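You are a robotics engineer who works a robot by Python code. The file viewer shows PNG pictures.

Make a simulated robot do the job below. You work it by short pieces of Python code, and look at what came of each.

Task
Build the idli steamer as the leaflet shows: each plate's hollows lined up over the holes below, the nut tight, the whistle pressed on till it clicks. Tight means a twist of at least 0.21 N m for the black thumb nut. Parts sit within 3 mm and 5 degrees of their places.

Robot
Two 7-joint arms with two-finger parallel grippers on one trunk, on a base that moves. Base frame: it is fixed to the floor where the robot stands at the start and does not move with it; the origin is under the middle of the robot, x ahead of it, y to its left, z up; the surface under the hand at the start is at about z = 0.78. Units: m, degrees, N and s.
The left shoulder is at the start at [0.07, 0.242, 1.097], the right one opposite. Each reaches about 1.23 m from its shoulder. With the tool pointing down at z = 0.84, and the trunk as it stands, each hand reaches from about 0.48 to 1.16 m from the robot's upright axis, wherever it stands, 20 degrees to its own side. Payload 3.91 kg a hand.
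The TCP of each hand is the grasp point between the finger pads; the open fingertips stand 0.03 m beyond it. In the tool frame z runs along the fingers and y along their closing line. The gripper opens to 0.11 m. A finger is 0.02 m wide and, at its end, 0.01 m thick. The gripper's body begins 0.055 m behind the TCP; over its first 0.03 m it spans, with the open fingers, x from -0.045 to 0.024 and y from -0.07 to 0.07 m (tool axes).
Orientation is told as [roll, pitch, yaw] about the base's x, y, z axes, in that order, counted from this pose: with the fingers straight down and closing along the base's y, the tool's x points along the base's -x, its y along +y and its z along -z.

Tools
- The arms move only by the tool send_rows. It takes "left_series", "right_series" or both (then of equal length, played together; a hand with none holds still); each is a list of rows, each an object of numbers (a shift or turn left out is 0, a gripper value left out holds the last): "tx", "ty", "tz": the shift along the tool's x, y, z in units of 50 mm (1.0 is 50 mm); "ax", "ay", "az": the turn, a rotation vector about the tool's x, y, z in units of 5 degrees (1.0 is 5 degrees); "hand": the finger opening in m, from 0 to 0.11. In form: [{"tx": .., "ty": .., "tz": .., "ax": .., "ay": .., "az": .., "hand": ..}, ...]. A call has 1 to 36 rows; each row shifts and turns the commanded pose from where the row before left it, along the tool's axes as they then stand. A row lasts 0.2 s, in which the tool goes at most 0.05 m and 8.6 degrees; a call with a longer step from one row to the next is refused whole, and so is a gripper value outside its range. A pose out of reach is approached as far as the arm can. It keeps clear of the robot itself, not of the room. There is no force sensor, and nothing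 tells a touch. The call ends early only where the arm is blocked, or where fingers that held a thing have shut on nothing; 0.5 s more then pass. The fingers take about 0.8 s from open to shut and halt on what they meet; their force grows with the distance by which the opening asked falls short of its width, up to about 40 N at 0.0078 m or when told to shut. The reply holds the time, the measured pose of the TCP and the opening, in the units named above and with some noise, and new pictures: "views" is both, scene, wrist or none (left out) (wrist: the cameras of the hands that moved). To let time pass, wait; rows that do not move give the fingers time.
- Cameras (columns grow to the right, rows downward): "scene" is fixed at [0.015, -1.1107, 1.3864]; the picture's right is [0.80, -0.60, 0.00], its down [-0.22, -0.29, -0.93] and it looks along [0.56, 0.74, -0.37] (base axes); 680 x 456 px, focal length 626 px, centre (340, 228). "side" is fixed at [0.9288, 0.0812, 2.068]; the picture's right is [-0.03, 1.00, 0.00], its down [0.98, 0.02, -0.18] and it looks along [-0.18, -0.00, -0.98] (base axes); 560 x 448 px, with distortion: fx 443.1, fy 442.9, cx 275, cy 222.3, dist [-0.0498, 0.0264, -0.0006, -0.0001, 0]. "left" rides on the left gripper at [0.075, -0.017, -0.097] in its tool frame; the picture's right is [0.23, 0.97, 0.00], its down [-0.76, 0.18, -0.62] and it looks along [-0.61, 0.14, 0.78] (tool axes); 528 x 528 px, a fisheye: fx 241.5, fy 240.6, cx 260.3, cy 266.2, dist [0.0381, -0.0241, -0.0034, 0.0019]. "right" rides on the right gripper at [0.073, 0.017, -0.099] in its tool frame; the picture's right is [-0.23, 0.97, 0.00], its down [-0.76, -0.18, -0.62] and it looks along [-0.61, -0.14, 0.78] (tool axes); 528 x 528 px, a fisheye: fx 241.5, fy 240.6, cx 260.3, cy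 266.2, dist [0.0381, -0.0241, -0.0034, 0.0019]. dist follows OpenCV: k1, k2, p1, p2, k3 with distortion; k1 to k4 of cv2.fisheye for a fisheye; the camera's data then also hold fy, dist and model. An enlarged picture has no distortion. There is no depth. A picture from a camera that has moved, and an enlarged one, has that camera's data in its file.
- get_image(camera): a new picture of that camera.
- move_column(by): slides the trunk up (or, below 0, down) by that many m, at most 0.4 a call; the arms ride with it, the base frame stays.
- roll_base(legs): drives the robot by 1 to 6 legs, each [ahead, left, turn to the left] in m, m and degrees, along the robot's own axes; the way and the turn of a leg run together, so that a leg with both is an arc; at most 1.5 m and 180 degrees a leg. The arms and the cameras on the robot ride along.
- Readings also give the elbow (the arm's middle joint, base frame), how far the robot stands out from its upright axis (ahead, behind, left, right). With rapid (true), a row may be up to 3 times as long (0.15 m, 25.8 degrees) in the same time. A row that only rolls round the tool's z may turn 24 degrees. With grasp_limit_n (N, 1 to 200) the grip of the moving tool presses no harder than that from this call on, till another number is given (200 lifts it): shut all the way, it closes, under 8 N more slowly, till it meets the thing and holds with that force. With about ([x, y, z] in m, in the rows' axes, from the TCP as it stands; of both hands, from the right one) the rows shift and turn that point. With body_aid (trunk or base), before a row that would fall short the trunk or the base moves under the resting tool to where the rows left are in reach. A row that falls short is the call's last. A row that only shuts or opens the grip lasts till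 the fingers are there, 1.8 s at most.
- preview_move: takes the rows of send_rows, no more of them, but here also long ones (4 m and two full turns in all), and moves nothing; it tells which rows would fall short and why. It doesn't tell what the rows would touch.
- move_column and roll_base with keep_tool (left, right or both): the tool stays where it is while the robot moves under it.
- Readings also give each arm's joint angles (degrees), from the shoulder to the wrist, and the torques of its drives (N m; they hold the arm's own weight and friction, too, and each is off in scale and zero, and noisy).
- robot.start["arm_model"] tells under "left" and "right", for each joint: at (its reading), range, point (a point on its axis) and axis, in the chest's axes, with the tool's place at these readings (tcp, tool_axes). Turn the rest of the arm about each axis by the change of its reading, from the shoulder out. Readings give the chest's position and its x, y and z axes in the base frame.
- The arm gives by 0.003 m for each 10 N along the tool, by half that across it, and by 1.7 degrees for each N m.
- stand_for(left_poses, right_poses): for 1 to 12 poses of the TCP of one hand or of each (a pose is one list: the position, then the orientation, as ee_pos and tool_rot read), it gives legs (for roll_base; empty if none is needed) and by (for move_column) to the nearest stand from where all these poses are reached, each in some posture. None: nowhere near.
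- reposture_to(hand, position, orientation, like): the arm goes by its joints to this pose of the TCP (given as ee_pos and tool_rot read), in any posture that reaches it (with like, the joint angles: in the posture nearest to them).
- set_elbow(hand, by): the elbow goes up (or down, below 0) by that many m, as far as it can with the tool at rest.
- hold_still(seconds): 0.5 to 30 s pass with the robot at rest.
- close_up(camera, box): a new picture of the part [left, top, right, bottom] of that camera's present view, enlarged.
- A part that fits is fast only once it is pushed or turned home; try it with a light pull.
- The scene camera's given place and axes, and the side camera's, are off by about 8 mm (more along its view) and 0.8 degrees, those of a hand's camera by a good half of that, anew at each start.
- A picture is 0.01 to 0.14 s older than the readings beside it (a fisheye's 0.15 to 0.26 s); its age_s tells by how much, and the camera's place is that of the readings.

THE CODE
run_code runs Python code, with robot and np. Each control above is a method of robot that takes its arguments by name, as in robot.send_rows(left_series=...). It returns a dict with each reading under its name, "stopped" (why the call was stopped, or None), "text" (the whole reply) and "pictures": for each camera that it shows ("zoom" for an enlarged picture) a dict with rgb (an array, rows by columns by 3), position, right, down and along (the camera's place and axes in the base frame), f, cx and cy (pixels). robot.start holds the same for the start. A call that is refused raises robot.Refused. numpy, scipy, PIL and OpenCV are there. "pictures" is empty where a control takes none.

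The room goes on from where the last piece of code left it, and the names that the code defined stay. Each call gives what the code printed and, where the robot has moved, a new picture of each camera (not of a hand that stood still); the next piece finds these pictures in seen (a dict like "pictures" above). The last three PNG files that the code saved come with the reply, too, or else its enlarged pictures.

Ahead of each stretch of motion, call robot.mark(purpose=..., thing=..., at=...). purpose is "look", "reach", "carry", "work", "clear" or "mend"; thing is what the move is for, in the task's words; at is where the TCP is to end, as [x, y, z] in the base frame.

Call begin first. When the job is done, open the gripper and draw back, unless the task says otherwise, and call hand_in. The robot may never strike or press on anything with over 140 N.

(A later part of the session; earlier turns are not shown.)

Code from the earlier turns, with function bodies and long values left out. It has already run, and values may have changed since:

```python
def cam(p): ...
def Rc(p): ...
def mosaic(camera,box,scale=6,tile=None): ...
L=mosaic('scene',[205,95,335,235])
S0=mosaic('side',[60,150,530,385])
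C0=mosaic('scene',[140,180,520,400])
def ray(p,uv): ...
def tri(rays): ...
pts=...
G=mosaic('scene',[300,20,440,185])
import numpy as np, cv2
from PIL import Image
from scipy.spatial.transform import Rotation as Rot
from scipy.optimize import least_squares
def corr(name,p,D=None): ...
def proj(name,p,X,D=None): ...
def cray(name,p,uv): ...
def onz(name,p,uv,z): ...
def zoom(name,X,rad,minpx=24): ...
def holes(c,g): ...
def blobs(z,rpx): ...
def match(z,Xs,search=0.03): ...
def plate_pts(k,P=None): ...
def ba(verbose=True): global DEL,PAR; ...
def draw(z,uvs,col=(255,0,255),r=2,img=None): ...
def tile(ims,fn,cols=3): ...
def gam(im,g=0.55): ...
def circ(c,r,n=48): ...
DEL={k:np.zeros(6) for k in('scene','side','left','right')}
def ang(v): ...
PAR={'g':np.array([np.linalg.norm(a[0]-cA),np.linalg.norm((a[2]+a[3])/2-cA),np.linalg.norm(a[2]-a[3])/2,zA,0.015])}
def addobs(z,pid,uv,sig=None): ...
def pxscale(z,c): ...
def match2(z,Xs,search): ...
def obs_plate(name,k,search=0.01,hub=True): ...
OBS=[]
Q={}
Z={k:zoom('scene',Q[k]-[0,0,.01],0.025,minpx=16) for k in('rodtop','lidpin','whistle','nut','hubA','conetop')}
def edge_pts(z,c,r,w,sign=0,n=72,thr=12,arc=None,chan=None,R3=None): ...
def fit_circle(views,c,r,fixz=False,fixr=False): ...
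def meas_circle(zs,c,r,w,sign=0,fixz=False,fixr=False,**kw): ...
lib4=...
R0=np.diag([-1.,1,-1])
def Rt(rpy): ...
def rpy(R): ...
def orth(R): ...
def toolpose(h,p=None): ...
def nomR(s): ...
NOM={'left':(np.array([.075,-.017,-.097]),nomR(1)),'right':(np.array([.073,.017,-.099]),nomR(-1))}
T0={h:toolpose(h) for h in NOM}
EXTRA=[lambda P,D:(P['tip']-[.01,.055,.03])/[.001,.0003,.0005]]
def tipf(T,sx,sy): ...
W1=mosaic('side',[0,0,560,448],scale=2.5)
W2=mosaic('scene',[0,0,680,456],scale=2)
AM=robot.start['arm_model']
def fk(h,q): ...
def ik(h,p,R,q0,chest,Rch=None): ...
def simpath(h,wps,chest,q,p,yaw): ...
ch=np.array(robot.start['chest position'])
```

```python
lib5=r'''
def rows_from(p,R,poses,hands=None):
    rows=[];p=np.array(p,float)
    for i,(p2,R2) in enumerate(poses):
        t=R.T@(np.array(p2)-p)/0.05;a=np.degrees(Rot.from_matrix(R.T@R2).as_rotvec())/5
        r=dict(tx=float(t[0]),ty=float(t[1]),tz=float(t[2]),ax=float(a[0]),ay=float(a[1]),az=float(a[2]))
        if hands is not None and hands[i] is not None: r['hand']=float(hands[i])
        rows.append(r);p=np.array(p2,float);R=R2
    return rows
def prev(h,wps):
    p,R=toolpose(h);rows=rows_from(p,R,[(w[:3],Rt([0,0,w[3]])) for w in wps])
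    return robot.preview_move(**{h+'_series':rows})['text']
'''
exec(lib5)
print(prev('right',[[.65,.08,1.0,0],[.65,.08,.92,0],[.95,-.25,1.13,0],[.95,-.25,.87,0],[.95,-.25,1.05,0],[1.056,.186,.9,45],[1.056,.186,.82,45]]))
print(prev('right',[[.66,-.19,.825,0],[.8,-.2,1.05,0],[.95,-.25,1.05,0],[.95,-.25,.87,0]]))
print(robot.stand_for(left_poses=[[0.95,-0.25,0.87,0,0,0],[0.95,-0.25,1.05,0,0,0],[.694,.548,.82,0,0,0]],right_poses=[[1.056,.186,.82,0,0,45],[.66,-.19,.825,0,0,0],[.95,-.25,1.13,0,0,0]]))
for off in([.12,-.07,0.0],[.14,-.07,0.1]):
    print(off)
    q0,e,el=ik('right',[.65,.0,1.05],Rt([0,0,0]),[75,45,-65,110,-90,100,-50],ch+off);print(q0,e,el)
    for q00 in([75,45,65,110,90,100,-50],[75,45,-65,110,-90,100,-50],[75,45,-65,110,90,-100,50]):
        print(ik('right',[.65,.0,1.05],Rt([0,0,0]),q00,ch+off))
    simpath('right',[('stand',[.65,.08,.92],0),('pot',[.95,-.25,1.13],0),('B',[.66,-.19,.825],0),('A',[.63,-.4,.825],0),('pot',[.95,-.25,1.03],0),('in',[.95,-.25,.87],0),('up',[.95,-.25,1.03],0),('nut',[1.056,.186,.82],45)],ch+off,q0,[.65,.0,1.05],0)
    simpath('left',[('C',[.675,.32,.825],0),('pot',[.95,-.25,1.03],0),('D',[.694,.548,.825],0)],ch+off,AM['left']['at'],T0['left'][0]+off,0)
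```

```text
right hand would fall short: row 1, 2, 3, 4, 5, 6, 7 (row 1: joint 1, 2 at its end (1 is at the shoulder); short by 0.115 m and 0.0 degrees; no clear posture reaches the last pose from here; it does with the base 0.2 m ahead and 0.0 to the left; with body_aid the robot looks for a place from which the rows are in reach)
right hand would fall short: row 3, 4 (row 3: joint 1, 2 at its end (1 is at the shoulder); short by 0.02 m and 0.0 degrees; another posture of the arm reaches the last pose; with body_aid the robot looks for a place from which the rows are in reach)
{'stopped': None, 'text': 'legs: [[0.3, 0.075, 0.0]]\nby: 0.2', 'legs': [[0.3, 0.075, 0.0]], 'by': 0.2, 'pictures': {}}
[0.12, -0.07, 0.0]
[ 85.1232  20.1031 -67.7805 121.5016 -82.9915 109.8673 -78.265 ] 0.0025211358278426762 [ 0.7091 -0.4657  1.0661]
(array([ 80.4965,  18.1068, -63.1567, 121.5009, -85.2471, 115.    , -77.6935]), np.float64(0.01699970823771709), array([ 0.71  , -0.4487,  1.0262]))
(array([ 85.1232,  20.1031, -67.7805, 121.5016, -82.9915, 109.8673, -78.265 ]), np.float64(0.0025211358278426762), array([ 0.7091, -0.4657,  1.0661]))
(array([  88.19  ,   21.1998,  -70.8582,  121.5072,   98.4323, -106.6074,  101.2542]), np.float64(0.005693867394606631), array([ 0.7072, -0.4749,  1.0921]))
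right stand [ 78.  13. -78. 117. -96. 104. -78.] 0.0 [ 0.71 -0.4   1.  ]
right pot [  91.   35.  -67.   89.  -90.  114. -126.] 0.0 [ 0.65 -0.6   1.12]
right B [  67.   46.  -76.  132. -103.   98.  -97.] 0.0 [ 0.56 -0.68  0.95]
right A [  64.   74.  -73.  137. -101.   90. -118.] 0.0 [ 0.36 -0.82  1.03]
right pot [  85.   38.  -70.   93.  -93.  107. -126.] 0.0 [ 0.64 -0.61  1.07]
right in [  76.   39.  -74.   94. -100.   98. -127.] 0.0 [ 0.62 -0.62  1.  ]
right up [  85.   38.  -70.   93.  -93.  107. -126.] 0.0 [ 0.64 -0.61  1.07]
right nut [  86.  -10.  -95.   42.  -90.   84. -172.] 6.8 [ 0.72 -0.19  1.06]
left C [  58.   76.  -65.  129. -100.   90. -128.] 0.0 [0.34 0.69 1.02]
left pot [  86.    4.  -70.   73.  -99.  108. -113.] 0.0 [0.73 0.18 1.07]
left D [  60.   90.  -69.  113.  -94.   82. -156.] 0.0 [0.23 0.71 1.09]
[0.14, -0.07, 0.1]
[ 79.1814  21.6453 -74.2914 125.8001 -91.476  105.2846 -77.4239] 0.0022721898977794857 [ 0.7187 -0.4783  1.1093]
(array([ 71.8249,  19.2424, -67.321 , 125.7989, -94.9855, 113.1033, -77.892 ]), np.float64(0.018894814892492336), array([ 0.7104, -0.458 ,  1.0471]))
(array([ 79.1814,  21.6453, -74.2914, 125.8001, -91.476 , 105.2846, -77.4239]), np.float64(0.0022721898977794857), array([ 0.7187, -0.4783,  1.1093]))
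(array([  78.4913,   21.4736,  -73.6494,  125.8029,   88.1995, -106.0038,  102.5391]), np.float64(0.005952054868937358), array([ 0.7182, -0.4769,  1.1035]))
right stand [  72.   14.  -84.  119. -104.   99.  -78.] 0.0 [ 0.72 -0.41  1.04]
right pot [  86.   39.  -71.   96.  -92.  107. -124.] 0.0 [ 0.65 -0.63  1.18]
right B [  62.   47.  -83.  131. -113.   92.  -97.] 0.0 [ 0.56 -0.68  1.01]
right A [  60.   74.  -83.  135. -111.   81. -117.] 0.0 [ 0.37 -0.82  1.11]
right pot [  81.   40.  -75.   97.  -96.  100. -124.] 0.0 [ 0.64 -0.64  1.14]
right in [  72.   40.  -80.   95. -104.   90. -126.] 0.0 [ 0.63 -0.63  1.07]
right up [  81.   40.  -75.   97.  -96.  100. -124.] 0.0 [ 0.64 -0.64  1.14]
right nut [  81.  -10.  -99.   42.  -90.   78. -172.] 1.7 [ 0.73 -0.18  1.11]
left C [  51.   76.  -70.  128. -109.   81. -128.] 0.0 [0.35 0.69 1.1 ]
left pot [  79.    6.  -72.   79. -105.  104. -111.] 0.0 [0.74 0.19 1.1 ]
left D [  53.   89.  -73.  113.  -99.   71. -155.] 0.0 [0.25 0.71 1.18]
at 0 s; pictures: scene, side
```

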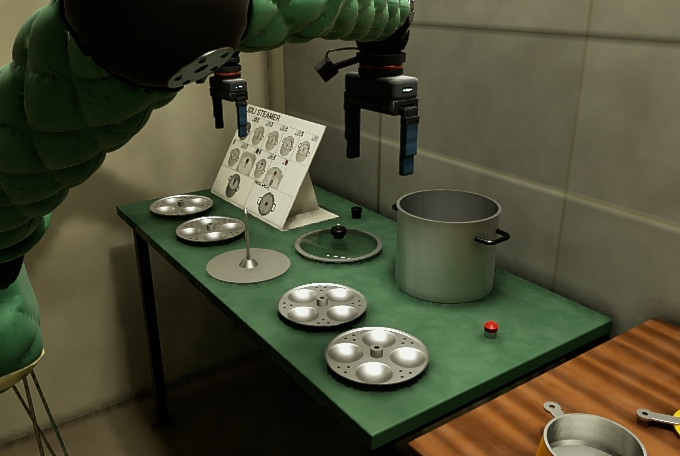

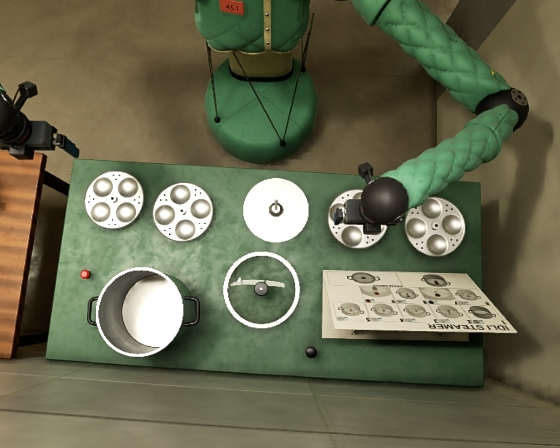

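```python
for k,(a,b) in pts.items(): Q[k],e=tri([cray('side',S0,a),cray('scene',C0,b)])
print(Q['rodtop'])
LOG=[]
def rep(r,hs=('left','right')):
    global last
    last=r
    if r['stopped']: print('STOPPED',r['stopped'])
    for h in hs:
        p,R=toolpose(h);LOG.append((h,p,R,np.array(r[h+'_ee_pos']),np.array(r[h+'_tool_rot'])))
        print(h,'t',r['t'],'cam',p,rpy(R).round(2),'read',r[h+'_ee_pos'],r[h+'_tool_rot'],'open',r[h+'_opening'],'\n   q',r[h+'_joint angles'],'tq',r[h+'_joint torques'],'el',r[h+'_elbow'])
robot.mark(purpose='reach',thing='stand',at=[float(x) for x in Q['rodtop']])
r=robot.move_column(by=0.12,keep_tool='both');print(r['stopped'])
r=robot.roll_base(legs=[[0.18,-0.075,0]],keep_tool='both');rep(r);print(r['robot x, y, heading'],r['chest position'],r['stands out'])
```

```text
[0.6509 0.0814 0.9231]
None
left t 7.0 cam [0.7278 0.2862 1.0808] [ 0.04  0.13 -0.05] read [0.7274, 0.2852, 1.0808] [0.0, 0.1, -0.1] open 0.1101 
   q [66.8, 73.0, -56.5, 132.1, -87.6, 102.7, -122.7] tq [20.17, 11.28, 16.6, 0.36, 0.38, -0.13, -1.06] el [0.4309, 0.6732, 1.1636]
right t 7.0 cam [ 0.6032 -0.4211  1.1693] [ 0.04 -0.02 -0.11] read [0.6045, -0.4223, 1.1702] [0.1, 0.1, -0.1] open 0.1099 
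   q [-3.0, 112.4, 18.1, 144.0, -65.2, 80.1, -124.0] tq [19.12, 42.09, 14.12, -5.38, -0.13, -0.71, 0.65] el [0.2915, -0.8124, 1.4316]
[0.1789, -0.0736, -0.1] [0.1845, -0.0741, 1.2167] [0.611, 0.27, 0.841, 0.833]
at 7 s; pictures: scene, right, left, side
```

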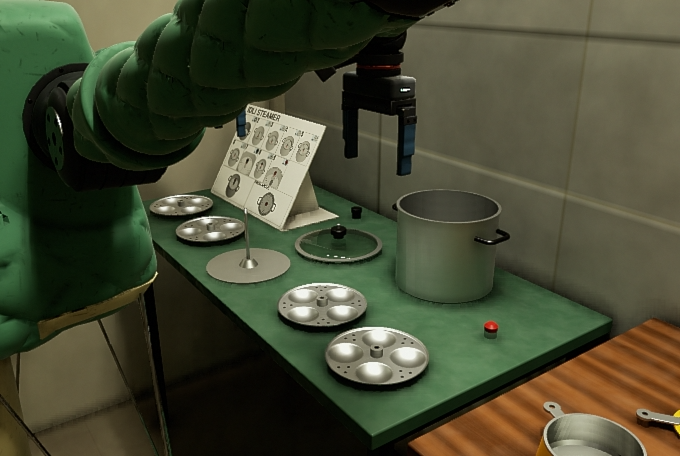

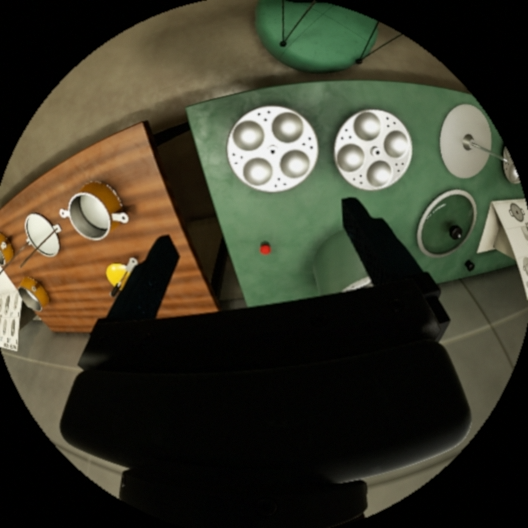

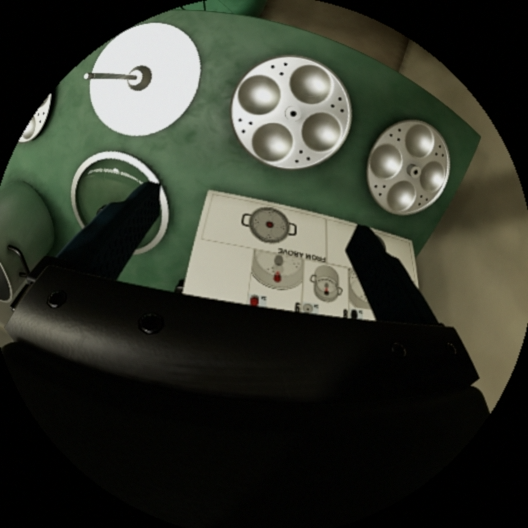

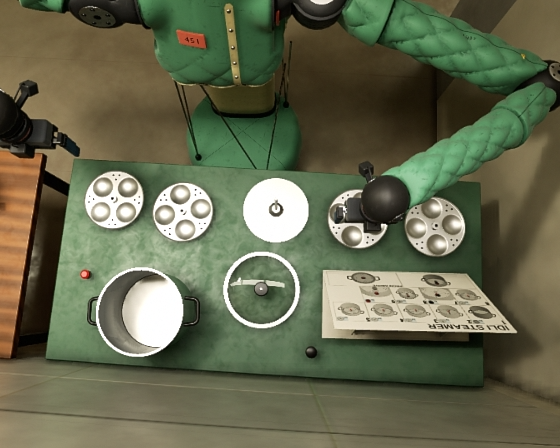

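```python
lib6=r'''
from scipy.spatial.transform import Slerp
def asR(o): return Rt([0,0,o]) if np.isscalar(o) else (Rt(o) if np.ndim(o)==1 else o)
def plan(p,R,wps,v=0.22,acc=0.45,rad=0.06,w=38.):
    """wps: (pos, orientation, hand or None[, speed of the leg]); rounded corners, eased ends"""
    P=[np.array(p,float)]+[np.array(x[0],float) for x in wps]; Rs=[R]+[asR(x[1]) for x in wps]
    vs=[x[3] if len(x)>3 else v for x in wps]
    Ls=[max(np.linalg.norm(P[i+1]-P[i]),np.degrees(Rot.from_matrix(Rs[i].T@Rs[i+1]).magnitude())/w*vs[i],1e-5) for i in range(len(wps))]
    S=np.r_[0,np.cumsum(Ls)]; sl=Slerp(S,Rot.from_matrix(Rs))
    lin=lambda s:np.array([np.interp(s,S,np.array(P)[:,k]) for k in range(3)])
    def pos(s):
        for i in range(1,len(S)-1):
            r=min(rad,Ls[i-1]*.45,Ls[i]*.45)
            if abs(s-S[i])<r:
                t=(s-S[i]+r)/(2*r); return (1-t)**2*lin(S[i]-r)+2*t*(1-t)*P[i]+t*t*lin(S[i]+r)
        return lin(s)
    N=2000; ss=np.linspace(0,S[-1],N); ds=ss[1]; vv=np.array(vs)[np.clip(np.searchsorted(S,ss)-1,0,len(vs)-1)].astype(float); vv[0]=vv[-1]=0
    for i in range(1,N): vv[i]=min(vv[i],np.sqrt(vv[i-1]**2+2*acc*ds))
    for i in range(N-2,-1,-1): vv[i]=min(vv[i],np.sqrt(vv[i+1]**2+2*acc*ds))
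    T=np.r_[0,np.cumsum(2*ds/(vv[1:]+vv[:-1]))]; n=max(1,int(np.ceil(T[-1]/0.2)))
    sk=np.interp(np.linspace(0,T[-1],n+1)[1:],T,ss); sk[-1]=S[-1]
    poses=[(pos(s),sl(s).as_matrix()) for s in sk]
    hands=[wps[int(np.clip(np.searchsorted(S,s)-1,0,len(wps)-1))][2] for s in np.r_[0,sk[:-1]]]
    return poses,hands
def mk(h,wps,**kw):
    p,R=toolpose(h); poses,hands=plan(p,R,wps,**kw); return rows_from(p,R,poses,hands)
def play(left=None,right=None,quiet=False,**kw):
    d={k:list(v) for k,v in(('left',left),('right',right)) if v}
    n=max(len(v) for v in d.values())
    for v in d.values(): v+=[{'tx':0.0}]*(n-len(v))
    for i in range(0,n,36):
        r=robot.send_rows(**{k+'_series':v[i:i+36] for k,v in d.items()},**kw)
        if r['stopped']: break
    if r['stopped'] or 'short' in r['text']: print(r['text'])
    if not quiet: print(n,'rows'); rep(r,list(d))
    return r
def mark(pu,th,at): robot.mark(purpose=pu,thing=th,at=[round(float(x),4) for x in at])
def up(p,dz): return np.array(p,float)+[0,0,dz]
def atz(p,z): return np.array([p[0],p[1],z],float)
'''
exec(lib6)
for name,ks in(('right','AB'),('left','CD')):
    for k in ks:
        z,m=obs_plate(name,k); print(name,k,len(m),end='; ')
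mark('reach','stand',atz(Q['rodtop'],0.905))
play(left=mk('left',[(atz(Q['rodtop'],1.02)+[.005,.015,0],0,0.05),(atz(Q['rodtop'],0.975),0,0.05)]))
for k in 'BC':
    z,m=obs_plate('left',k); print(k,len(m))
ba()
```

```text
right A 13; right B 13; left C 13; left D 13; 9 rows
left t 9.9 cam [0.6507 0.0813 0.9767] [ 0.14 -0.17 -0.05] read [0.6507, 0.0809, 0.9757] [0.1, -0.1, 0.0] open 0.0503 
   q [65.4, 51.8, -71.0, 142.4, -100.3, 101.3, -92.9] tq [24.45, 6.39, 15.15, 5.32, 0.44, -0.02, -1.05] el [0.5815, 0.5716, 1.079]
B 13
C 13
rms [('sc', 56, 0.3), ('si', 38, 0.33), ('ri', 30, 0.53), ('le', 30, 3.84), ('ri', 26, 0.51), ('le', 26, 3.68), ('le', 26, 0.3)]
scene [-0.3 -3.9  8.2  9.2 -0.1  0.2] +- [0.8 0.7 0.8 0.2 0.6 0.3]
side [ 4.4 -6.7  1.2  1.6  0.2  3.1] +- [0.8 1.8 0.8 1.3 0.5 0.6]
left [-1.7  7.2 18.8  0.1  4.3  4. ] +- [0.3 0.4 0.7 1.  0.7 0.4]
right [ 4.6  0.2 -0.9 -9.9  1.  -5.7] +- [0.5 0.5 0.8 1.2 1.  0.7]
g [0.0617 0.0751 0.0092 0.794  0.0147] +- [0.  0.  0.  0.7 0.1]
plA [ 0.6317 -0.3992  0.0039] +- [0.4 0.3 0.7]
plB [ 0.6641 -0.1923  0.9818] +- [0.4 0.3 0.7]
plC [0.6738 0.3214 0.4939] +- [0.5 0.3 0.7]
plD [0.6918 0.548  0.9004] +- [0.6 0.4 0.7]
tip [0.009  0.0554 0.0298] +- [0.2 0.3 0.5]
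at 10 s; pictures: scene, left, side, 180_zoom.png, 185_zoom.png, 187_zoom.png
```

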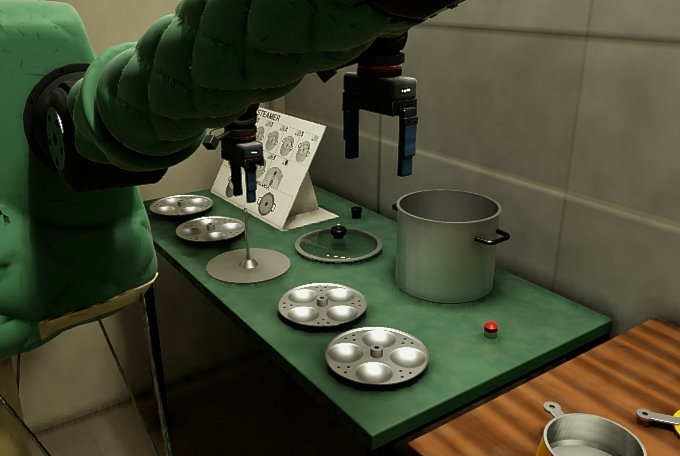

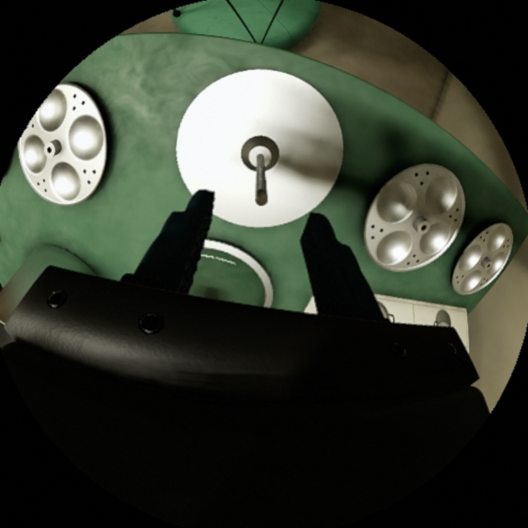

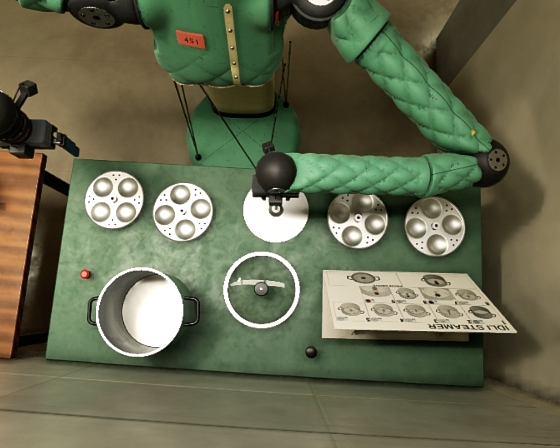

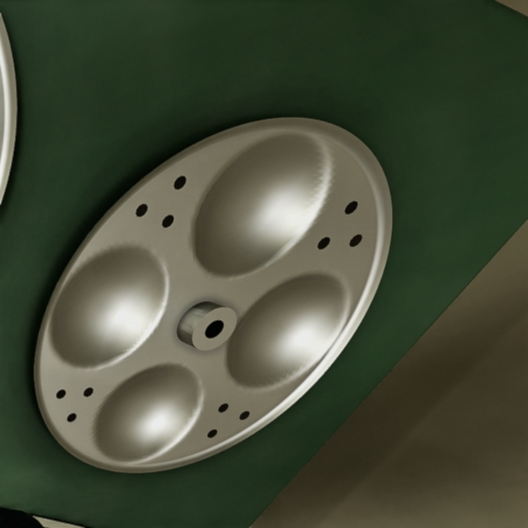

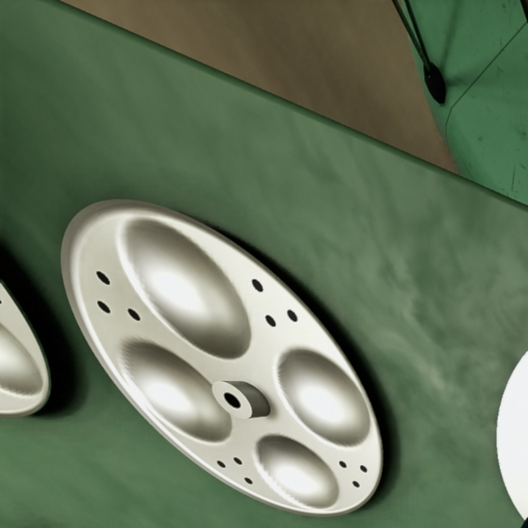

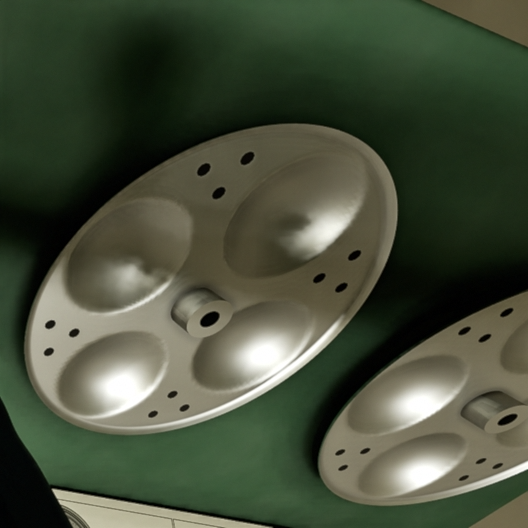

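```python
lib7=r'''
def skey(name,p): return (name,tuple(p['position']),tuple(p['right']))
def corr(name,p,D=None,N=None):
    d=(D or DEL)[name]; R=orth(Rc(p)); o=np.array(p['position'],float)
    n=(NU if N is None else N).get(skey(name,p))
    if n is not None: o=o+n[:3]; R=R@Rot.from_rotvec(n[3:]).as_matrix().T
    return o+R.T@d[:3], Rot.from_rotvec(d[3:6]).as_matrix().T@R
def toolpose(h,p=None,raw=False):
    if p is None: p=robot.get_image(camera=h)['pictures'][h]
    R=orth(Rc(p)); o=np.array(p['position'],float); n=None if raw else NU.get(skey(h,p))
    if n is not None: o=o+n[:3]; R=R@Rot.from_rotvec(n[3:]).as_matrix().T
    R=R.T@NOM[h][1]; return o-R@NOM[h][0],R
def note_reading(h,r,p=None):
    if p is None: p=robot.get_image(camera=h)['pictures'][h]
    a,Ra=toolpose(h,p,True); Rb=Rt(r[h+'_tool_rot'])
    m=0.5*np.r_[np.array(r[h+'_ee_pos'])+Rb@NOM[h][0]-p['position'],Rot.from_matrix(Rb@Ra.T).as_rotvec()]
    NU0[skey(h,p)]=m; NU.setdefault(skey(h,p),m.copy())
def ba(verbose=True):
    global PAR,DEL
    keys=list(PAR); dk=list(DEL); grp={}
    for o in OBS:
        own=callable(o['pid']) and o['name'] in NOM
        grp.setdefault((skey(o['name'],o['p']),own),[]).append(o)
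    nk=[g[0] for g in grp if g[0][0] in NOM and not g[1]]
    x0=np.concatenate([DEL[k] for k in dk]+[PAR[k] for k in keys]+[NU.get(k,np.zeros(6)) for k in nk])
    def un(x):
        D={k:x[6*i:6*i+6] for i,k in enumerate(dk)}; P={}; N={}; j=6*len(dk)
        for k in keys: P[k]=x[j:j+len(PAR[k])]; j+=len(PAR[k])
        for k in nk: N[k]=x[j:j+6]; j+=6
        return D,P,N
    GD={g:(np.array([o['d'] for o in v]),np.array([o['sig'] for o in v])[:,None]) for g,v in grp.items()}
    def res(x,split=False):
        D,P,N=un(x); out=[]; pp={k[2:]:plate_pts(k[2:],P) for k in keys if k.startswith('pl')}
        for gk,os_ in grp.items():
            o0,R=corr(gk[0][0],os_[0]['p'],D,{} if gk[1] else N)
            X=np.array([pp[o['pid'][0]][o['pid'][1]] if isinstance(o['pid'],tuple) else (o['pid'](P) if callable(o['pid']) else P[o['pid']]) for o in os_])
            q=(X-o0)@R.T; q/=np.linalg.norm(q,axis=1)[:,None]; out.append(((q-GD[gk][0])/GD[gk][1]).ravel())
        if split: return out
        for k in dk: out.append(D[k]/np.array([.008,.008,.012,.01,.01,.01]))
        for k in nk: out.append((N[k]-NU0.get(k,0))/np.array([4e-4]*3+[1.1e-3]*3))
        out.append((x[6*len(dk):]-x0[6*len(dk):])/0.2)
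        for f in EXTRA: out.append(np.atleast_1d(f(P,D)))
        return np.concatenate(out)
    s=least_squares(res,x0,loss='soft_l1',f_scale=2.0,x_scale=1e-3,max_nfev=15)
    DEL,PAR,N=un(s.x); NU.update(N); sd,sp,_=un(np.sqrt(np.diag(np.linalg.inv(s.jac.T@s.jac))))
    if verbose:
        print('rms',[(gk[0][0][:2],len(grp[gk]),round(float(np.sqrt((r**2).mean()*1.5)),2)) for gk,r in zip(grp,res(s.x,True))])
        if verbose is True:
            for k in dk: print(k,(DEL[k]*1000).round(1),'+-',(sd[k]*1000).round(1))
            for k in nk: print(' nu',k[0],(NU[k]*1000).round(1),(NU0.get(k,np.zeros(6))*1000).round(1))
        for k in keys:
            if verbose is True or k in verbose: print(k,PAR[k],'+-',(sp[k]*1000).round(1))
def rep(r,hs=('left','right')):
    global last
    last=r
    if r['stopped']: print('STOPPED',r['stopped'])
    for h in NOM:
        pic=robot.get_image(camera=h)['pictures'][h]; note_reading(h,r,pic); p,R=toolpose(h,pic)
        LOG.append((h,r['t'],p,R,CMD.get(h)))
        if h in hs:
            print(h,'t',r['t'],'pose',p,rpy(R).round(2),'open',r[h+'_opening'],'-cmd',None if h not in CMD else (((p-CMD[h][0])*1000).round(1),(rpy(R)-rpy(CMD[h][1])).round(2)),'\n   q',r[h+'_joint angles'],'tq',r[h+'_joint torques'],'el',r[h+'_elbow'])
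def mk(h,wps,**kw):
    p,R=CMD[h]; poses,hands=plan(p,R,wps,**kw); return rows_from(p,R,poses,hands)
def advance(h,rows):
    p,R=CMD[h]
    for w in rows:
        p=p+R@np.array([w.get(k,0) for k in('tx','ty','tz')])*0.05; R=R@Rot.from_rotvec(np.radians([5*w.get(k,0) for k in('ax','ay','az')])).as_matrix()
    CMD[h]=(p,R)
def play(left=None,right=None,quiet=False,**kw):
    global last
    d={k:list(v) for k,v in(('left',left),('right',right)) if v}
    n=max(len(v) for v in d.values())
    for v in d.values(): v+=[{'tx':0.0}]*(n-len(v))
    for i in range(0,n,36):
        r=robot.send_rows(**{k+'_series':v[i:i+36] for k,v in d.items()},**kw)
        for k,v in d.items(): advance(k,v[i:i+36])
        if r['stopped']: break
    last=r
    if r['stopped'] or 'short' in r['text']: print(r['text'])
    if not quiet: print(n,'rows'); rep(r,list(d))
    if r['stopped']: raise RuntimeError('stopped')
    return r
'''
NU={};NU0={};CMD={}
exec(lib7)
for h in NOM: note_reading(h,robot.start,robot.start['pictures'][h])
LOG=[];rep(last)
CMD['left']=(toolpose('left')[0],Rt([0.05,-0.1,0]))
ba()
for k,(a,b) in pts.items(): Q[k],e=tri([cray('side',S0,a),cray('scene',C0,b)])
print(Q['rodtop'],toolpose('left')[0],rpy(toolpose('left')[1]))
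zl=zoom('left',Q['rodtop'],0.01,minpx=30);zs=zoom('scene',up(Q['rodtop'],.02),0.05)
tile([draw(z,proj(z['name'],z,circ(Q['rodtop'],.003,12)),r=1) for z in(zl,zs)],'a.png')
```

```text
left t 9.9 pose [0.6507 0.0811 0.9762] [ 0.12 -0.13 -0.02] open 0.0503 -cmd None 
   q [65.4, 51.8, -71.0, 142.4, -100.3, 101.3, -92.9] tq [24.45, 6.39, 15.15, 5.32, 0.44, -0.02, -1.05] el [0.5815, 0.5716, 1.079]
right t 9.9 pose [ 0.604  -0.4226  1.1703] [ 0.15  0.09 -0.09] open 0.1099 -cmd None 
   q [-2.9, 112.4, 18.1, 144.1, -65.2, 80.1, -123.9] tq [19.69, 41.67, 12.99, -3.52, -0.08, -0.67, 0.61] el [0.2934, -0.8153, 1.4301]
rms [('sc', 56, 0.28), ('si', 38, 0.31), ('ri', 26, 0.17), ('le', 26, 0.1), ('ri', 4, 0.59), ('le', 4, 0.65), ('ri', 26, 0.22), ('le', 26, 0.15), ('le', 26, 0.13)]
scene [-3.2 -2.5  2.9  9.2  2.5  1.3] +- [1.3 0.7 1.5 0.2 1.  0.5]
side [ 3.9 -6.5 -2.4  1.2  0.8  5.9] +- [0.8 1.8 1.3 1.3 0.5 1. ]
left [-1.1  7.3 19.5 -0.7  3.   6.7] +- [0.3 0.5 0.7 1.1 1.1 1.1]
right [ 4.7  0.5 -1.7 -7.2 -4.2 -5.7] +- [0.4 0.6 0.9 1.8 1.6 1.2]
 nu right [-0.  -0.1  0.4  0.6 -0.3  0.1] [-0.  -0.1  0.2  0.8 -0.1  0.1]
 nu left [ 0.2  0.6 -0.4  1.1  1.7  1. ] [ 0.4 -0.  -0.2  0.5  0.9  0.5]
 nu right [ 0.2  0.2  0.2  0.2 -0.3  0.1] [0. 0. 0. 0. 0. 0.]
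 nu left [ 0.5 -0.3 -0.1 -0.5 -1.  -0.9] [0. 0. 0. 0. 0. 0.]
 nu left [-0.3 -0.5 -0.2 -0.3  1.1  0.3] [ 0.1 -0.2 -0.4 -0.4  0.6  0.4]
g [0.0619 0.0754 0.0093 0.7923 0.0148] +- [0.1 0.1 0.  0.8 0.1]
plA [ 0.6305 -0.4007  0.001 ] +- [0.6 0.5 1.1]
plB [ 0.6635 -0.1931  0.9789] +- [0.5 0.4 1.1]
plC [0.6748 0.3226 0.4911] +- [0.6 0.5 1.1]
plD [0.6935 0.5502 0.8976] +- [0.8 0.8 1.1]
tip [0.0091 0.0555 0.03  ] +- [0.2 0.3 0.5]
[0.6507 0.0822 0.9227] [0.6502 0.0807 0.9764] [ 0.1238 -0.1057 -0.0266]
at 10 s; pictures: a.png
```

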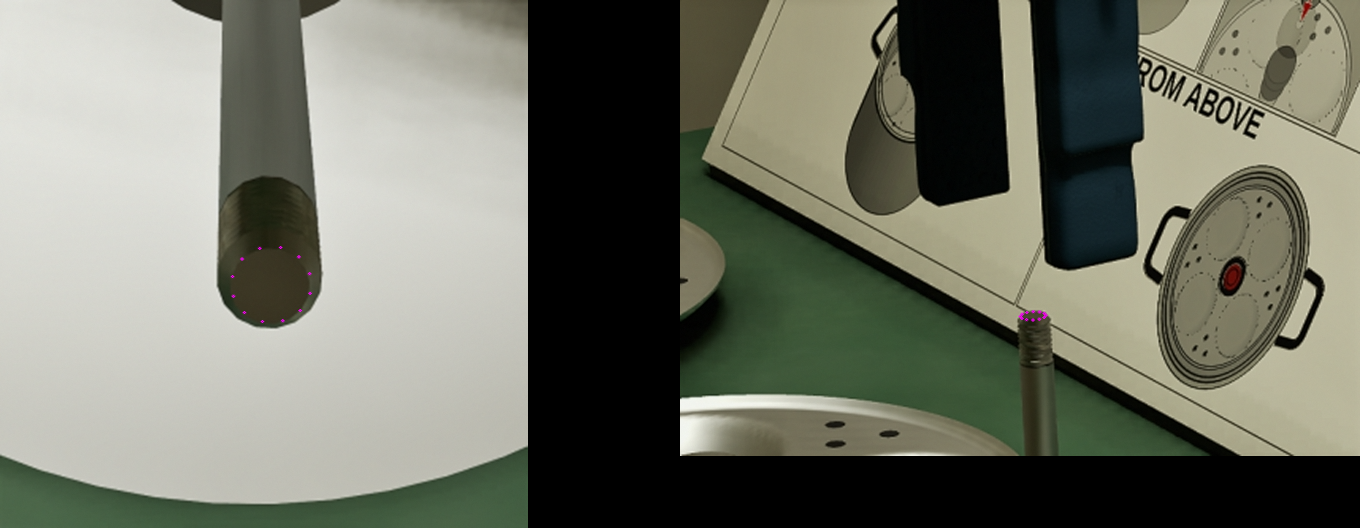

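```python
def meas_pot(c0):
    zs=[zoom(n,c0,0.11) for n in('scene','side')]
    c1,r1,q1,_=meas_circle(zs,c0,0.1089,0.004,-1,chan=[1,0,0]); c2,r2,q2,_=meas_circle(zs,c1,0.1027,0.003,1,chan=[1,0,0])
    print('pot',c1,round(r1,4),q1,c2,round(r2,4),q2); return c2,zs
POT,POTZ=meas_pot(np.array([.952,-.251,.959]))
zf=zoom('side',atz(POT,.785),.11)
U=edge_pts(zf,atz(POT,.784),0.1,0.006,-1,arc=(200,350),n=30)
for zz in(.782,.784,.786,.79): print(zz,fit_circle([(zf,U)],atz(POT,zz),0.1,fixz=True))
rod=Q['rodtop'].copy()
CMD['left']=(np.array([.6504,.0809,.976]),Rt([0.1,-0.1,0]))
mark('reach','stand',atz(rod,.905))
play(left=mk('left',[(atz(rod,.905),0,0.03)],v=0.12)+[{'hand':0.0}],grasp_limit_n=40)
assert 0.003<last['left_opening']<0.01
mark('carry','stand',atz(POT,.909))
play(left=mk('left',[(atz(rod,.98),0,None),([.74,-.02,1.118],0,None),(atz(POT,1.118),0,None),(atz(POT,1.095),0,None)],v=0.2,acc=0.35))
```

```text
pot [ 0.9514 -0.251   0.959 ] 0.1089 (131, 140, 0.069) [ 0.9514 -0.251   0.9589] 0.1027 (120, 126, 0.087)
0.782 (array([ 0.9514, -0.2518,  0.782 ]), np.float64(0.10200416365919011), (30, 30, 0.05))
0.784 (array([ 0.9513, -0.2513,  0.784 ]), np.float64(0.10184595004258234), (30, 30, 0.05))
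0.786 (array([ 0.9513, -0.2508,  0.786 ]), np.float64(0.1016877364470828), (30, 30, 0.05))
0.79 (array([ 0.9512, -0.2497,  0.79  ]), np.float64(0.10137130932039073), (30, 30, 0.05))
6 rows
left t 12.0 pose [0.6508 0.0833 0.9055] [-0.08  0.32  0.07] open 0.0075 -cmd (array([0.1, 1.1, 0.5]), array([-0.08,  0.32,  0.07])) 
   q [59.7, 52.7, -75.2, 140.5, -109.0, 97.3, -95.7] tq [23.73, 8.06, 14.75, 8.61, 0.31, -0.06, -1.04] el [0.5605, 0.5776, 1.0466]
18 rows
left t 16.1 pose [ 0.9519 -0.2515  1.0959] [-0.16  0.25  0.03] open 0.0075 -cmd (array([ 0.5, -0.5,  0.9]), array([-0.16,  0.25,  0.03])) 
   q [89.7, 10.0, -81.2, 86.1, -91.0, 98.3, -104.0] tq [43.35, -6.06, 22.36, 2.44, 0.26, -0.08, -1.17] el [0.7874, 0.2265, 1.2165]
at 16 s; pictures: scene, left, side, 199_zoom.png, 201_zoom.png, 203_zoom.png
```

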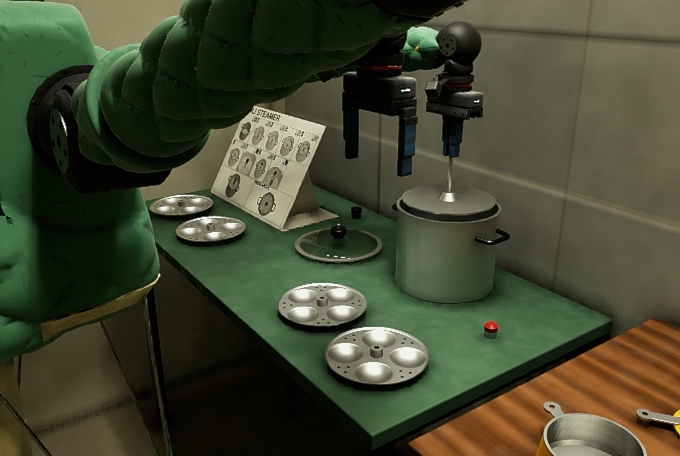

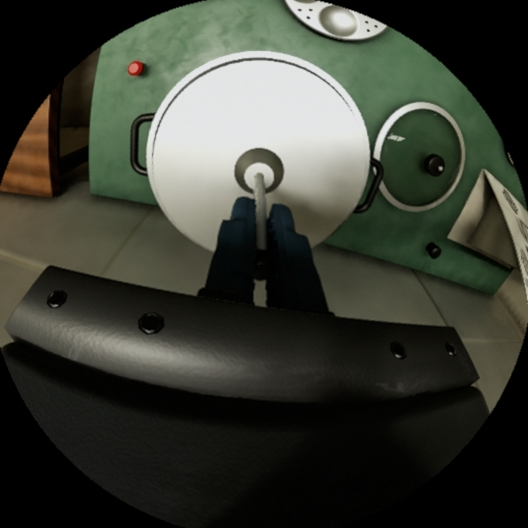

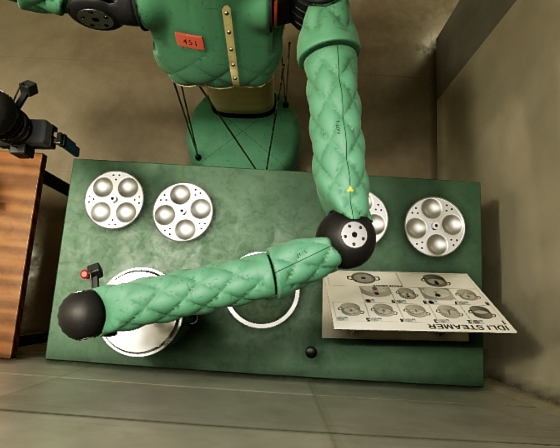

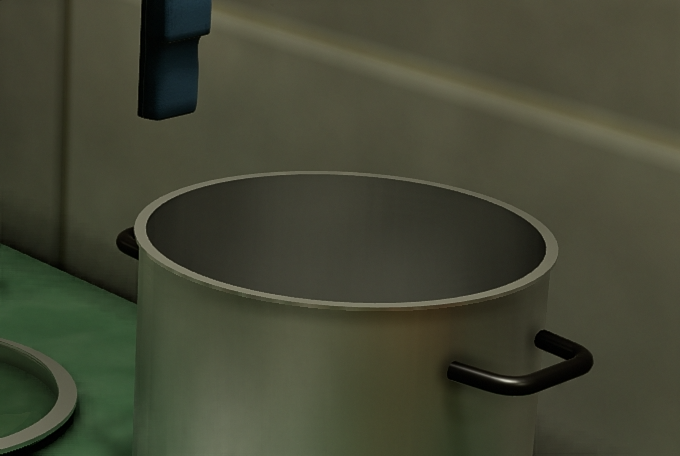

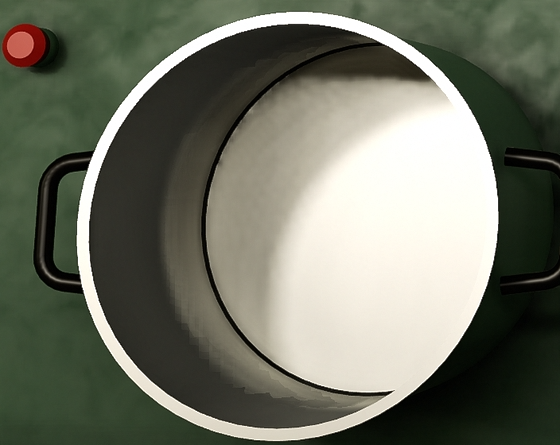

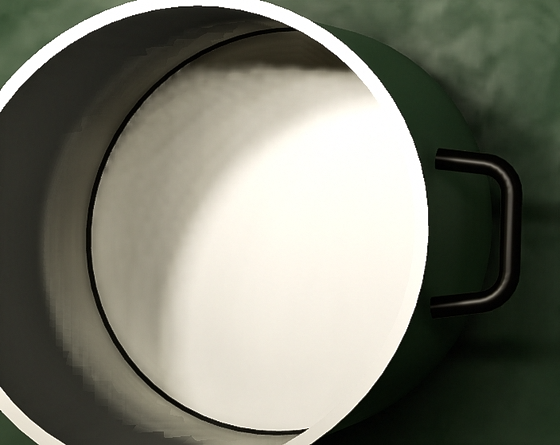

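```python
c0=atz(POT,.9745)
zs=[zoom('scene',c0,.11),zoom('side',c0,.11),zoom('left',c0,.11)]
V=[(zs[0],edge_pts(zs[0],c0,.097,.004,-1,arc=(140,320),n=40)),(zs[2],edge_pts(zs[2],c0,.097,.0035,-1))]
print(fit_circle(V,c0,.097)); c,r,q=fit_circle(V,c0,.097,fixr=True);print(c,q,(c-POT)*1000)
U=edge_pts(zs[2],POT,.1089,.003,-1,arc=(120,240),n=30);print('rim by hand cam',fit_circle([(zs[2],U)],POT,.1089,True,True))
tile([draw(z,proj(z['name'],z,circ(c,.097,36)),r=1.5) for z in zs],'a.png')
GZ=zoom('scene',atz(POT,1.15),.09)
Image.fromarray(cv2.resize(gam(GZ['rgb'],.5),None,fx=2,fy=2,interpolation=cv2.INTER_CUBIC)).save('b.png')
```

```text
(array([ 0.9527, -0.2497,  0.9739]), np.float64(0.09850649125223401), (30, 99, 0.746))
[ 0.9532 -0.2516  0.9736] (44, 99, 0.504) [ 1.8148 -0.605  14.6504]
rim by hand cam (array([ 0.9536, -0.2525,  0.9589]), np.float64(0.10890000022000551), (30, 30, 0.05))
at 16 s; pictures: b.png
```

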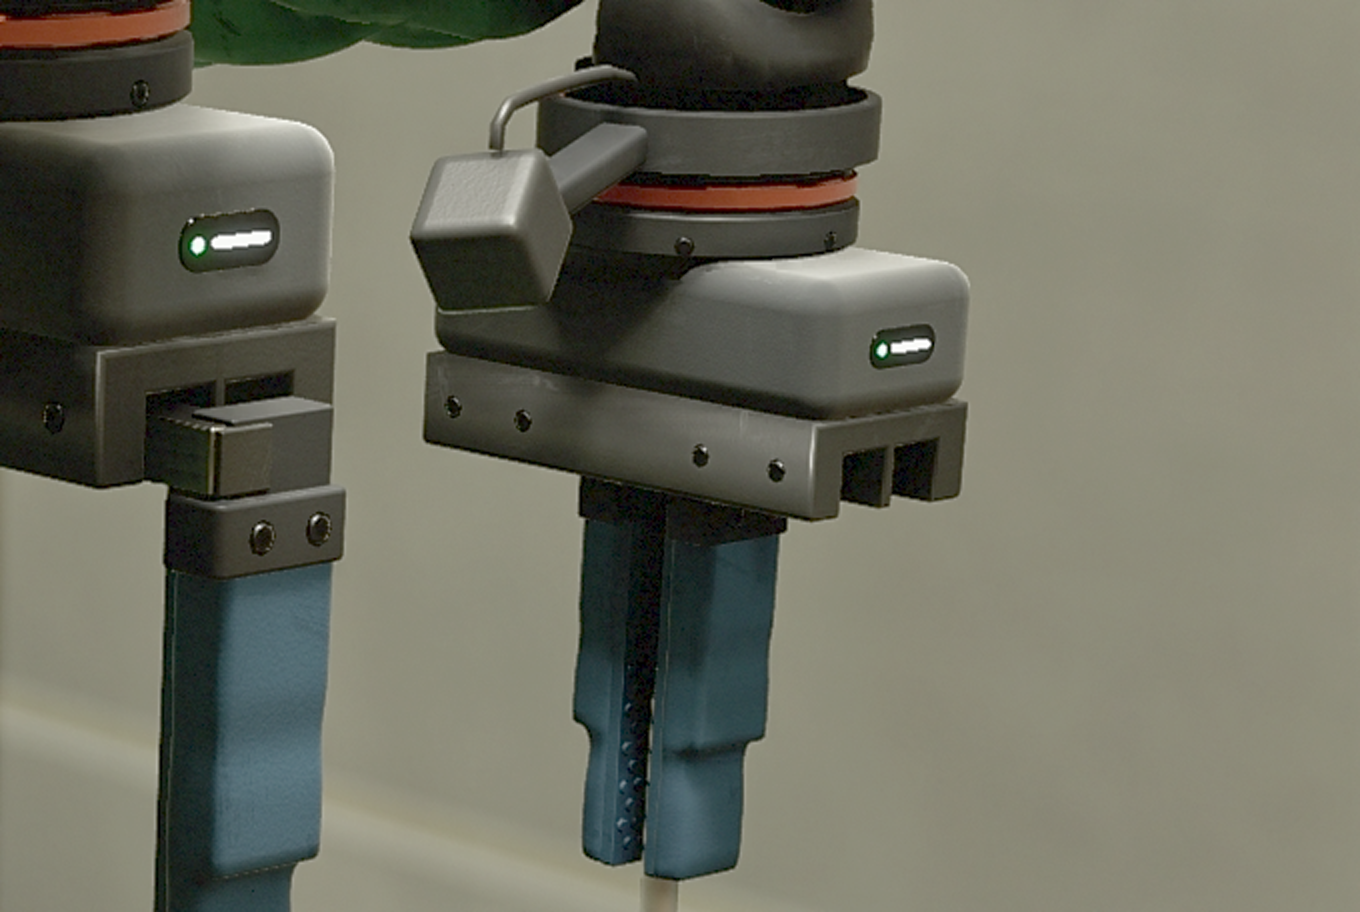

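```python
lib8=r'''
def locate(h,circles=(),plates='',verbose=True):
    """refine this stop's pose noise of a hand camera from known circles and plates"""
    V=[];Pm=[]
    for c,r,sg,arc in circles:
        z=zoom(h,c,r*1.1);U=edge_pts(z,np.array(c),r,.003,sg,arc=arc,n=40,chan=[1,0,0]);V.append((z,U,np.array(c),r))
    for k in plates:
        Xs=plate_pts(k);z=zoom(h,Xs[:12].mean(0),.09);m=match2(z,Xs,.01)
        if m: Pm.append((z,Xs[[i for i,b in m]],np.array([b for i,b in m])))
    key=skey(h,z)
    def res(x):
        NU[key]=x;out=[(x-NU0.get(key,0))/np.array([5e-4]*3+[1.2e-3]*3)]
        for z,U,c,r in V:
            if len(U): out.append((np.linalg.norm(np.array([onz(h,z,u,c[2]) for u in U])-c,axis=1)-r)/3e-4)
        for z,X,U in Pm: out.append(((proj(h,z,X)-U)/pxscale(z,X.mean(0))/0.2).ravel())
        return np.concatenate(out)
    s=least_squares(res,NU.get(key,np.zeros(6)),loss='soft_l1',f_scale=1.5,x_scale=1e-3);NU[key]=s.x
    p,R=toolpose(h)
    if verbose: print('locate',h,(s.x*1000).round(1),[len(v[1]) for v in V],[len(v[1]) for v in Pm],'med',np.median(np.abs(s.fun[6:])).round(2),p,rpy(R).round(2),'-cmd',((p-CMD[h][0])*1000).round(1))
'''
exec(lib8)
zs2=[S0,C0];LIDR,_,q,_=meas_circle(zs2,np.array([.8855,.0455,.790]),.1089,.003,-1,chan=[1,0,0]);print(LIDR,_,q)
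locate('left',[(POT,.1089,-1,(120,240)),(LIDR,.109,-1,(-40,220))],'B')
V=[(zs[0],edge_pts(zs[0],c0,.097,.003,-1,arc=(140,320),n=40)),(zs[2],edge_pts(zs[2],c0,.097,.002,-1))]
for v in V: print(fit_circle([v],c0,.097,fixr=True),fit_circle([v],c0,.097,True,True))
print(fit_circle(V,c0,.097,fixr=True))
tile([draw(z,U,r=1.5) for z,U in V]+[draw(zs[1],proj('side',zs[1],circ(c0,.097)),r=1)],'d.png')
```

```text
[0.8857 0.0454 0.7901] [({'position': array([0.9288, 0.0812, 2.068 ]), 'right': array([-0.0253,  0.9997,  0.    ]), 'down': array([ 0.9838,  0.0249, -0.1776]), 'along': array([-0.1776, -0.0045, -0.9841]), 'f': 2658.6000000000004, 'cx': 1290.0, 'cy': 433.80000000000007, 'age_s': 0.104, 'rgb': array([[[94, 82, 57],
        [93, 81, 56],
        [94, 82, 57],
        ...,
        [82, 71, 45],
        [82, 72, 46],
        [81, 71, 46]],

       [[94, 81, 57],
        [94, 81, 57],
        [94, 82, 57],
        ...,
        [81, 72, 45],
        [81, 72, 46],
        [81, 71, 46]],

       [[94, 82, 57],
        [94, 81, 57],
        [94, 82, 56],
        ...,
        [81, 71, 46],
        [81, 72, 46],
        [81, 71, 46]],

       ...,

       [[78, 81, 59],
        [78, 81, 59],
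        [78, 79, 59],
        ...,
        [94, 83, 58],
        [94, 83, 59],
        [93, 84, 59]],

       [[77, 80, 58],
        [77, 80, 59],
        [77, 79, 58],
        ...,
        [93, 84, 59],
        [93, 84, 59],
        [94, 84, 59]],

       [[78, 81, 59],
        [78, 81, 60],
        [76, 80, 59],
        ...,
        [94, 85, 60],
        [94, 85, 59],
        [93, 84, 58]]], shape=(1410, 2820, 3), dtype=uint8), 'name': 'side'}, array([[1203.1619, 1070.4234],
       [1223.4053, 1070.0552],
       [1243.5252, 1067.6674],
       [1263.3911, 1063.6369],
       [1282.8548, 1057.9046],
       [1301.6655, 1050.2552],
       [1319.7281, 1040.97  ],
       [1337.0101, 1030.2896],
       [1353.1377, 1017.9167],
       [1368.2014, 1004.2768],
       [1382.0439,  989.3972],
       [1394.5543,  973.3797],
       [1405.5743,  956.3053],
       [1415.1137,  938.3712],
       [1422.8764,  919.6151],
       [1428.9685,  900.2847],
       [1433.5879,  880.5812],
       [1436.2175,  860.5429],
       [1437.3933,  840.4059],
       [1436.8396,  820.2674],
       [1434.499 ,  800.288 ],
       [1430.4276,  780.6256],
       [1424.6113,  761.4515],
       [1417.175 ,  742.8973],
       [1408.1178,  725.1358],
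       [1397.5922,  708.2674],
       [1385.7324,  692.3717],
       [1372.6077,  677.56  ],
       [1358.3756,  663.8526],
       [1342.9947,  651.4853],
       [1326.5464,  640.6267],
       [1309.3163,  631.0987],
       [1291.2517,  623.3119],
       [1272.5794,  617.1993],
       [1253.5042,  612.5545],
       [1234.1138,  609.4386],
       [1214.4956,  608.5079],
       [1194.8489,  608.6418],
       [1175.3082,  610.9039],
       [1156.0315,  614.8753],
       [1137.1057,  620.3475],
       [1118.6945,  627.4478],
       [1101.0201,  636.2869],
       [1084.14  ,  646.6055],
       [1068.155 ,  658.3104],
       [1053.1227,  671.274 ],
       [1039.3206,  685.594 ],
       [1026.5489,  700.9022],
       [1015.2142,  717.3641],
       [1005.3631,  734.8022],
       [ 997.2365,  753.1365],
       [ 990.8199,  772.1467],
       [ 985.6097,  791.5494],
       [ 982.2559,  811.3857],
       [ 980.5552,  831.4554],
       [ 980.5714,  851.6205],
       [ 982.3222,  871.7305],
       [ 986.0365,  891.5747],
       [ 991.1204,  911.1324],
       [ 998.3626,  929.9862],
       [1006.9299,  948.2712],
       [1016.9173,  965.8389],
       [1028.5639,  982.3571],
       [1041.6101,  997.7946],
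       [1056.0479, 1011.9294],
       [1071.5623, 1024.8775],
       [1088.1727, 1036.399 ],
       [1105.7257, 1046.4501],
       [1124.2689, 1054.513 ],
       [1143.3795, 1061.0917],
       [1162.9916, 1065.9934],
       [1182.9713, 1069.1248]])), ({'position': array([ 0.015 , -1.1107,  1.3864]), 'right': array([ 0.7976, -0.6032,  0.    ]), 'down': array([-0.222 , -0.2935, -0.9298]), 'along': array([ 0.5609,  0.7416, -0.368 ]), 'f': 3758.3999999999996, 'cx': 1200.0, 'cy': 288.0, 'age_s': 0.091, 'rgb': array([[[  0,   0,   0],
        [  0,   0,   0],
        [  0,   0,   0],
        ...,
        [100,  95,  69],
        [  0,   0,   0],
        [  0,   0,   0]],

       [[  0,   0,   0],
        [  0,   0,   0],
        [  0,   0,   0],
        ...,
        [102,  97,  71],
        [  0,   0,   0],
        [  0,   0,   0]],

       [[  0,   0,   0],
        [102,  96,  68],
        [104,  97,  68],
        ...,
        [104, 100,  73],
        [  0,   0,   0],
        [  0,   0,   0]],

       ...,

       [[  0,   0,   0],
        [  9,   7,   2],
        [  9,   7,   2],
        ...,
        [115,  65,  27],
        [  0,   0,   0],
        [  0,   0,   0]],

       [[  0,   0,   0],
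        [  0,   0,   0],
        [  0,   0,   0],
        ...,
        [114,  65,  25],
        [  0,   0,   0],
        [  0,   0,   0]],

       [[  0,   0,   0],
        [  0,   0,   0],
        [  0,   0,   0],
        ...,
        [116,  68,  28],
        [  0,   0,   0],
        [  0,   0,   0]]], shape=(1320, 2280, 3), dtype=uint8), 'name': 'scene'}, array([[1391.681 ,  322.1599],
       [1377.226 ,  315.8578],
       [1360.9108,  310.2892],
       [1343.8998,  305.1067],
       [1325.8873,  300.4824],
       [1306.9636,  296.4583],
       [1139.5173,  289.0726],
       [1097.3818,  292.6313],
       [1077.9783,  296.3237],
       [1059.1209,  300.3871],
       [1040.5859,  304.7326],
       [1023.1882,  309.7741],
       [1007.2063,  315.4931],
       [ 992.0155,  321.5796],
       [ 978.3472,  328.2197],
       [ 966.177 ,  335.3184],
       [ 955.5144,  342.8109],
       [ 946.5549,  350.6675],
       [ 939.3525,  358.8287],
       [ 933.8256,  367.2298],
       [ 930.2673,  375.8315],
       [ 928.5697,  384.5669],
       [ 928.7148,  393.3833],
       [ 930.8819,  402.2165],
       [ 935.6948,  410.9257],
       [ 942.1935,  419.5227],
       [ 950.7702,  427.8941],
       [ 961.2519,  435.9912],
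       [ 973.6711,  443.7257],
       [ 987.7522,  451.0922],
       [1003.472 ,  458.0269],
       [1021.0677,  464.3218],
       [1040.46  ,  469.8248],
       [1061.2016,  474.5791],
       [1082.629 ,  478.9413],
       [1105.2734,  482.344 ],
       [1128.7167,  484.8813],
       [1152.6873,  486.5967],
       [1176.9665,  487.5942],
       [1201.4048,  487.6099],
       [1225.7536,  486.8034],
       [1249.8879,  485.2975],
       [1273.2488,  482.5401],
       [1296.1539,  479.344 ],
       [1317.9864,  475.209 ],
       [1338.6212,  470.2964],
       [1357.763 ,  464.6143],
       [1375.5776,  458.3963],
       [1391.8792,  451.6485],
       [1406.6205,  444.4398],
       [1419.2928,  436.7142],
       [1429.9702,  428.6095],
       [1438.6465,  420.2166],
       [1445.3508,  411.619 ],
       [1450.1568,  402.8924],
       [1452.9768,  394.0893],
       [1453.4863,  385.2681],
       [1452.1601,  376.518 ],
       [1448.8879,  367.895 ],
       [1443.8609,  359.4487],
       [1436.7071,  351.2745],
       [1427.8726,  343.4021],
       [1417.3379,  335.8964],
       [1405.4395,  328.7525]]))] (134, 136, 0.058)
locate left [-2.4  2.5 -0.  -1.4  1.8 -0.4] [40, 40] [6] med 0.35 [ 0.9499 -0.2499  1.0959] [-0.21  0.3  -0.06] -cmd [-1.5  1.1  0.9]
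(array([ 0.9487, -0.2517,  0.975 ]), np.float64(0.09699999999543411), (28, 40, 0.177)) (array([ 0.9497, -0.2508,  0.9745]), np.float64(0.09700000012747503), (27, 40, 0.143))
(array([ 0.9511, -0.2503,  0.9736]), np.float64(0.09699999999542547), (43, 55, 0.067)) (array([ 0.9513, -0.2501,  0.9745]), np.float64(0.09699999911608129), (25, 55, 0.384))
(array([ 0.9511, -0.2501,  0.974 ]), np.float64(0.09699999864290161), (50, 95, 0.23))
at 16 s; pictures: none, as the robot has not moved
```

```python
p=CMD['left'][0]+[.0007,-.0007,0]
play(left=mk('left',[(up(p,-.02),0,None),(up(p,-.181),0,None)],v=0.12,acc=.25))
locate('left',[(POT,.1089,-1,(95,265))])
c0=atz(POT,.793)
zs=[zoom('side',c0,.11),zoom('left',c0,.11)]
V=[(z,edge_pts(z,c0,.097,.003,-1)) for z in zs]
for v in V: print(fit_circle([v],c0,.097,True,True))
print(fit_circle(V,c0,.097,fixr=True))
tile([draw(z,U,r=1.5) for z,U in V],'a.png')
```

```text
10 rows
left t 18.8 pose [ 0.953  -0.2518  0.9143] [-0.13  0.25  0.05] open 0.0075 -cmd (array([ 0.9, -0.1,  0.3]), array([-0.13,  0.25,  0.05])) 
   q [80.3, 10.1, -88.4, 85.0, -99.6, 88.6, -105.1] tq [45.27, -8.65, 23.19, 5.25, 0.63, 0.05, -1.06] el [0.7776, 0.2286, 1.1255]
locate left [-1.1  0.4  0.8 -0.8  1.3  1.1] [5] [] med 0.59 [ 0.9524 -0.2515  0.915 ] [-0.12  0.29  0.05] -cmd [0.3 0.3 1. ]
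(array([ 0.9516, -0.2516,  0.793 ]), np.float64(0.0969999992691991), (15, 36, 0.346))
(array([ 0.9534, -0.2516,  0.793 ]), np.float64(0.0969999993581966), (22, 60, 0.462))
(array([ 0.951 , -0.2511,  0.796 ]), np.float64(0.09700000045148531), (44, 96, 0.352))
at 19 s; pictures: scene, left, side, a.png
```

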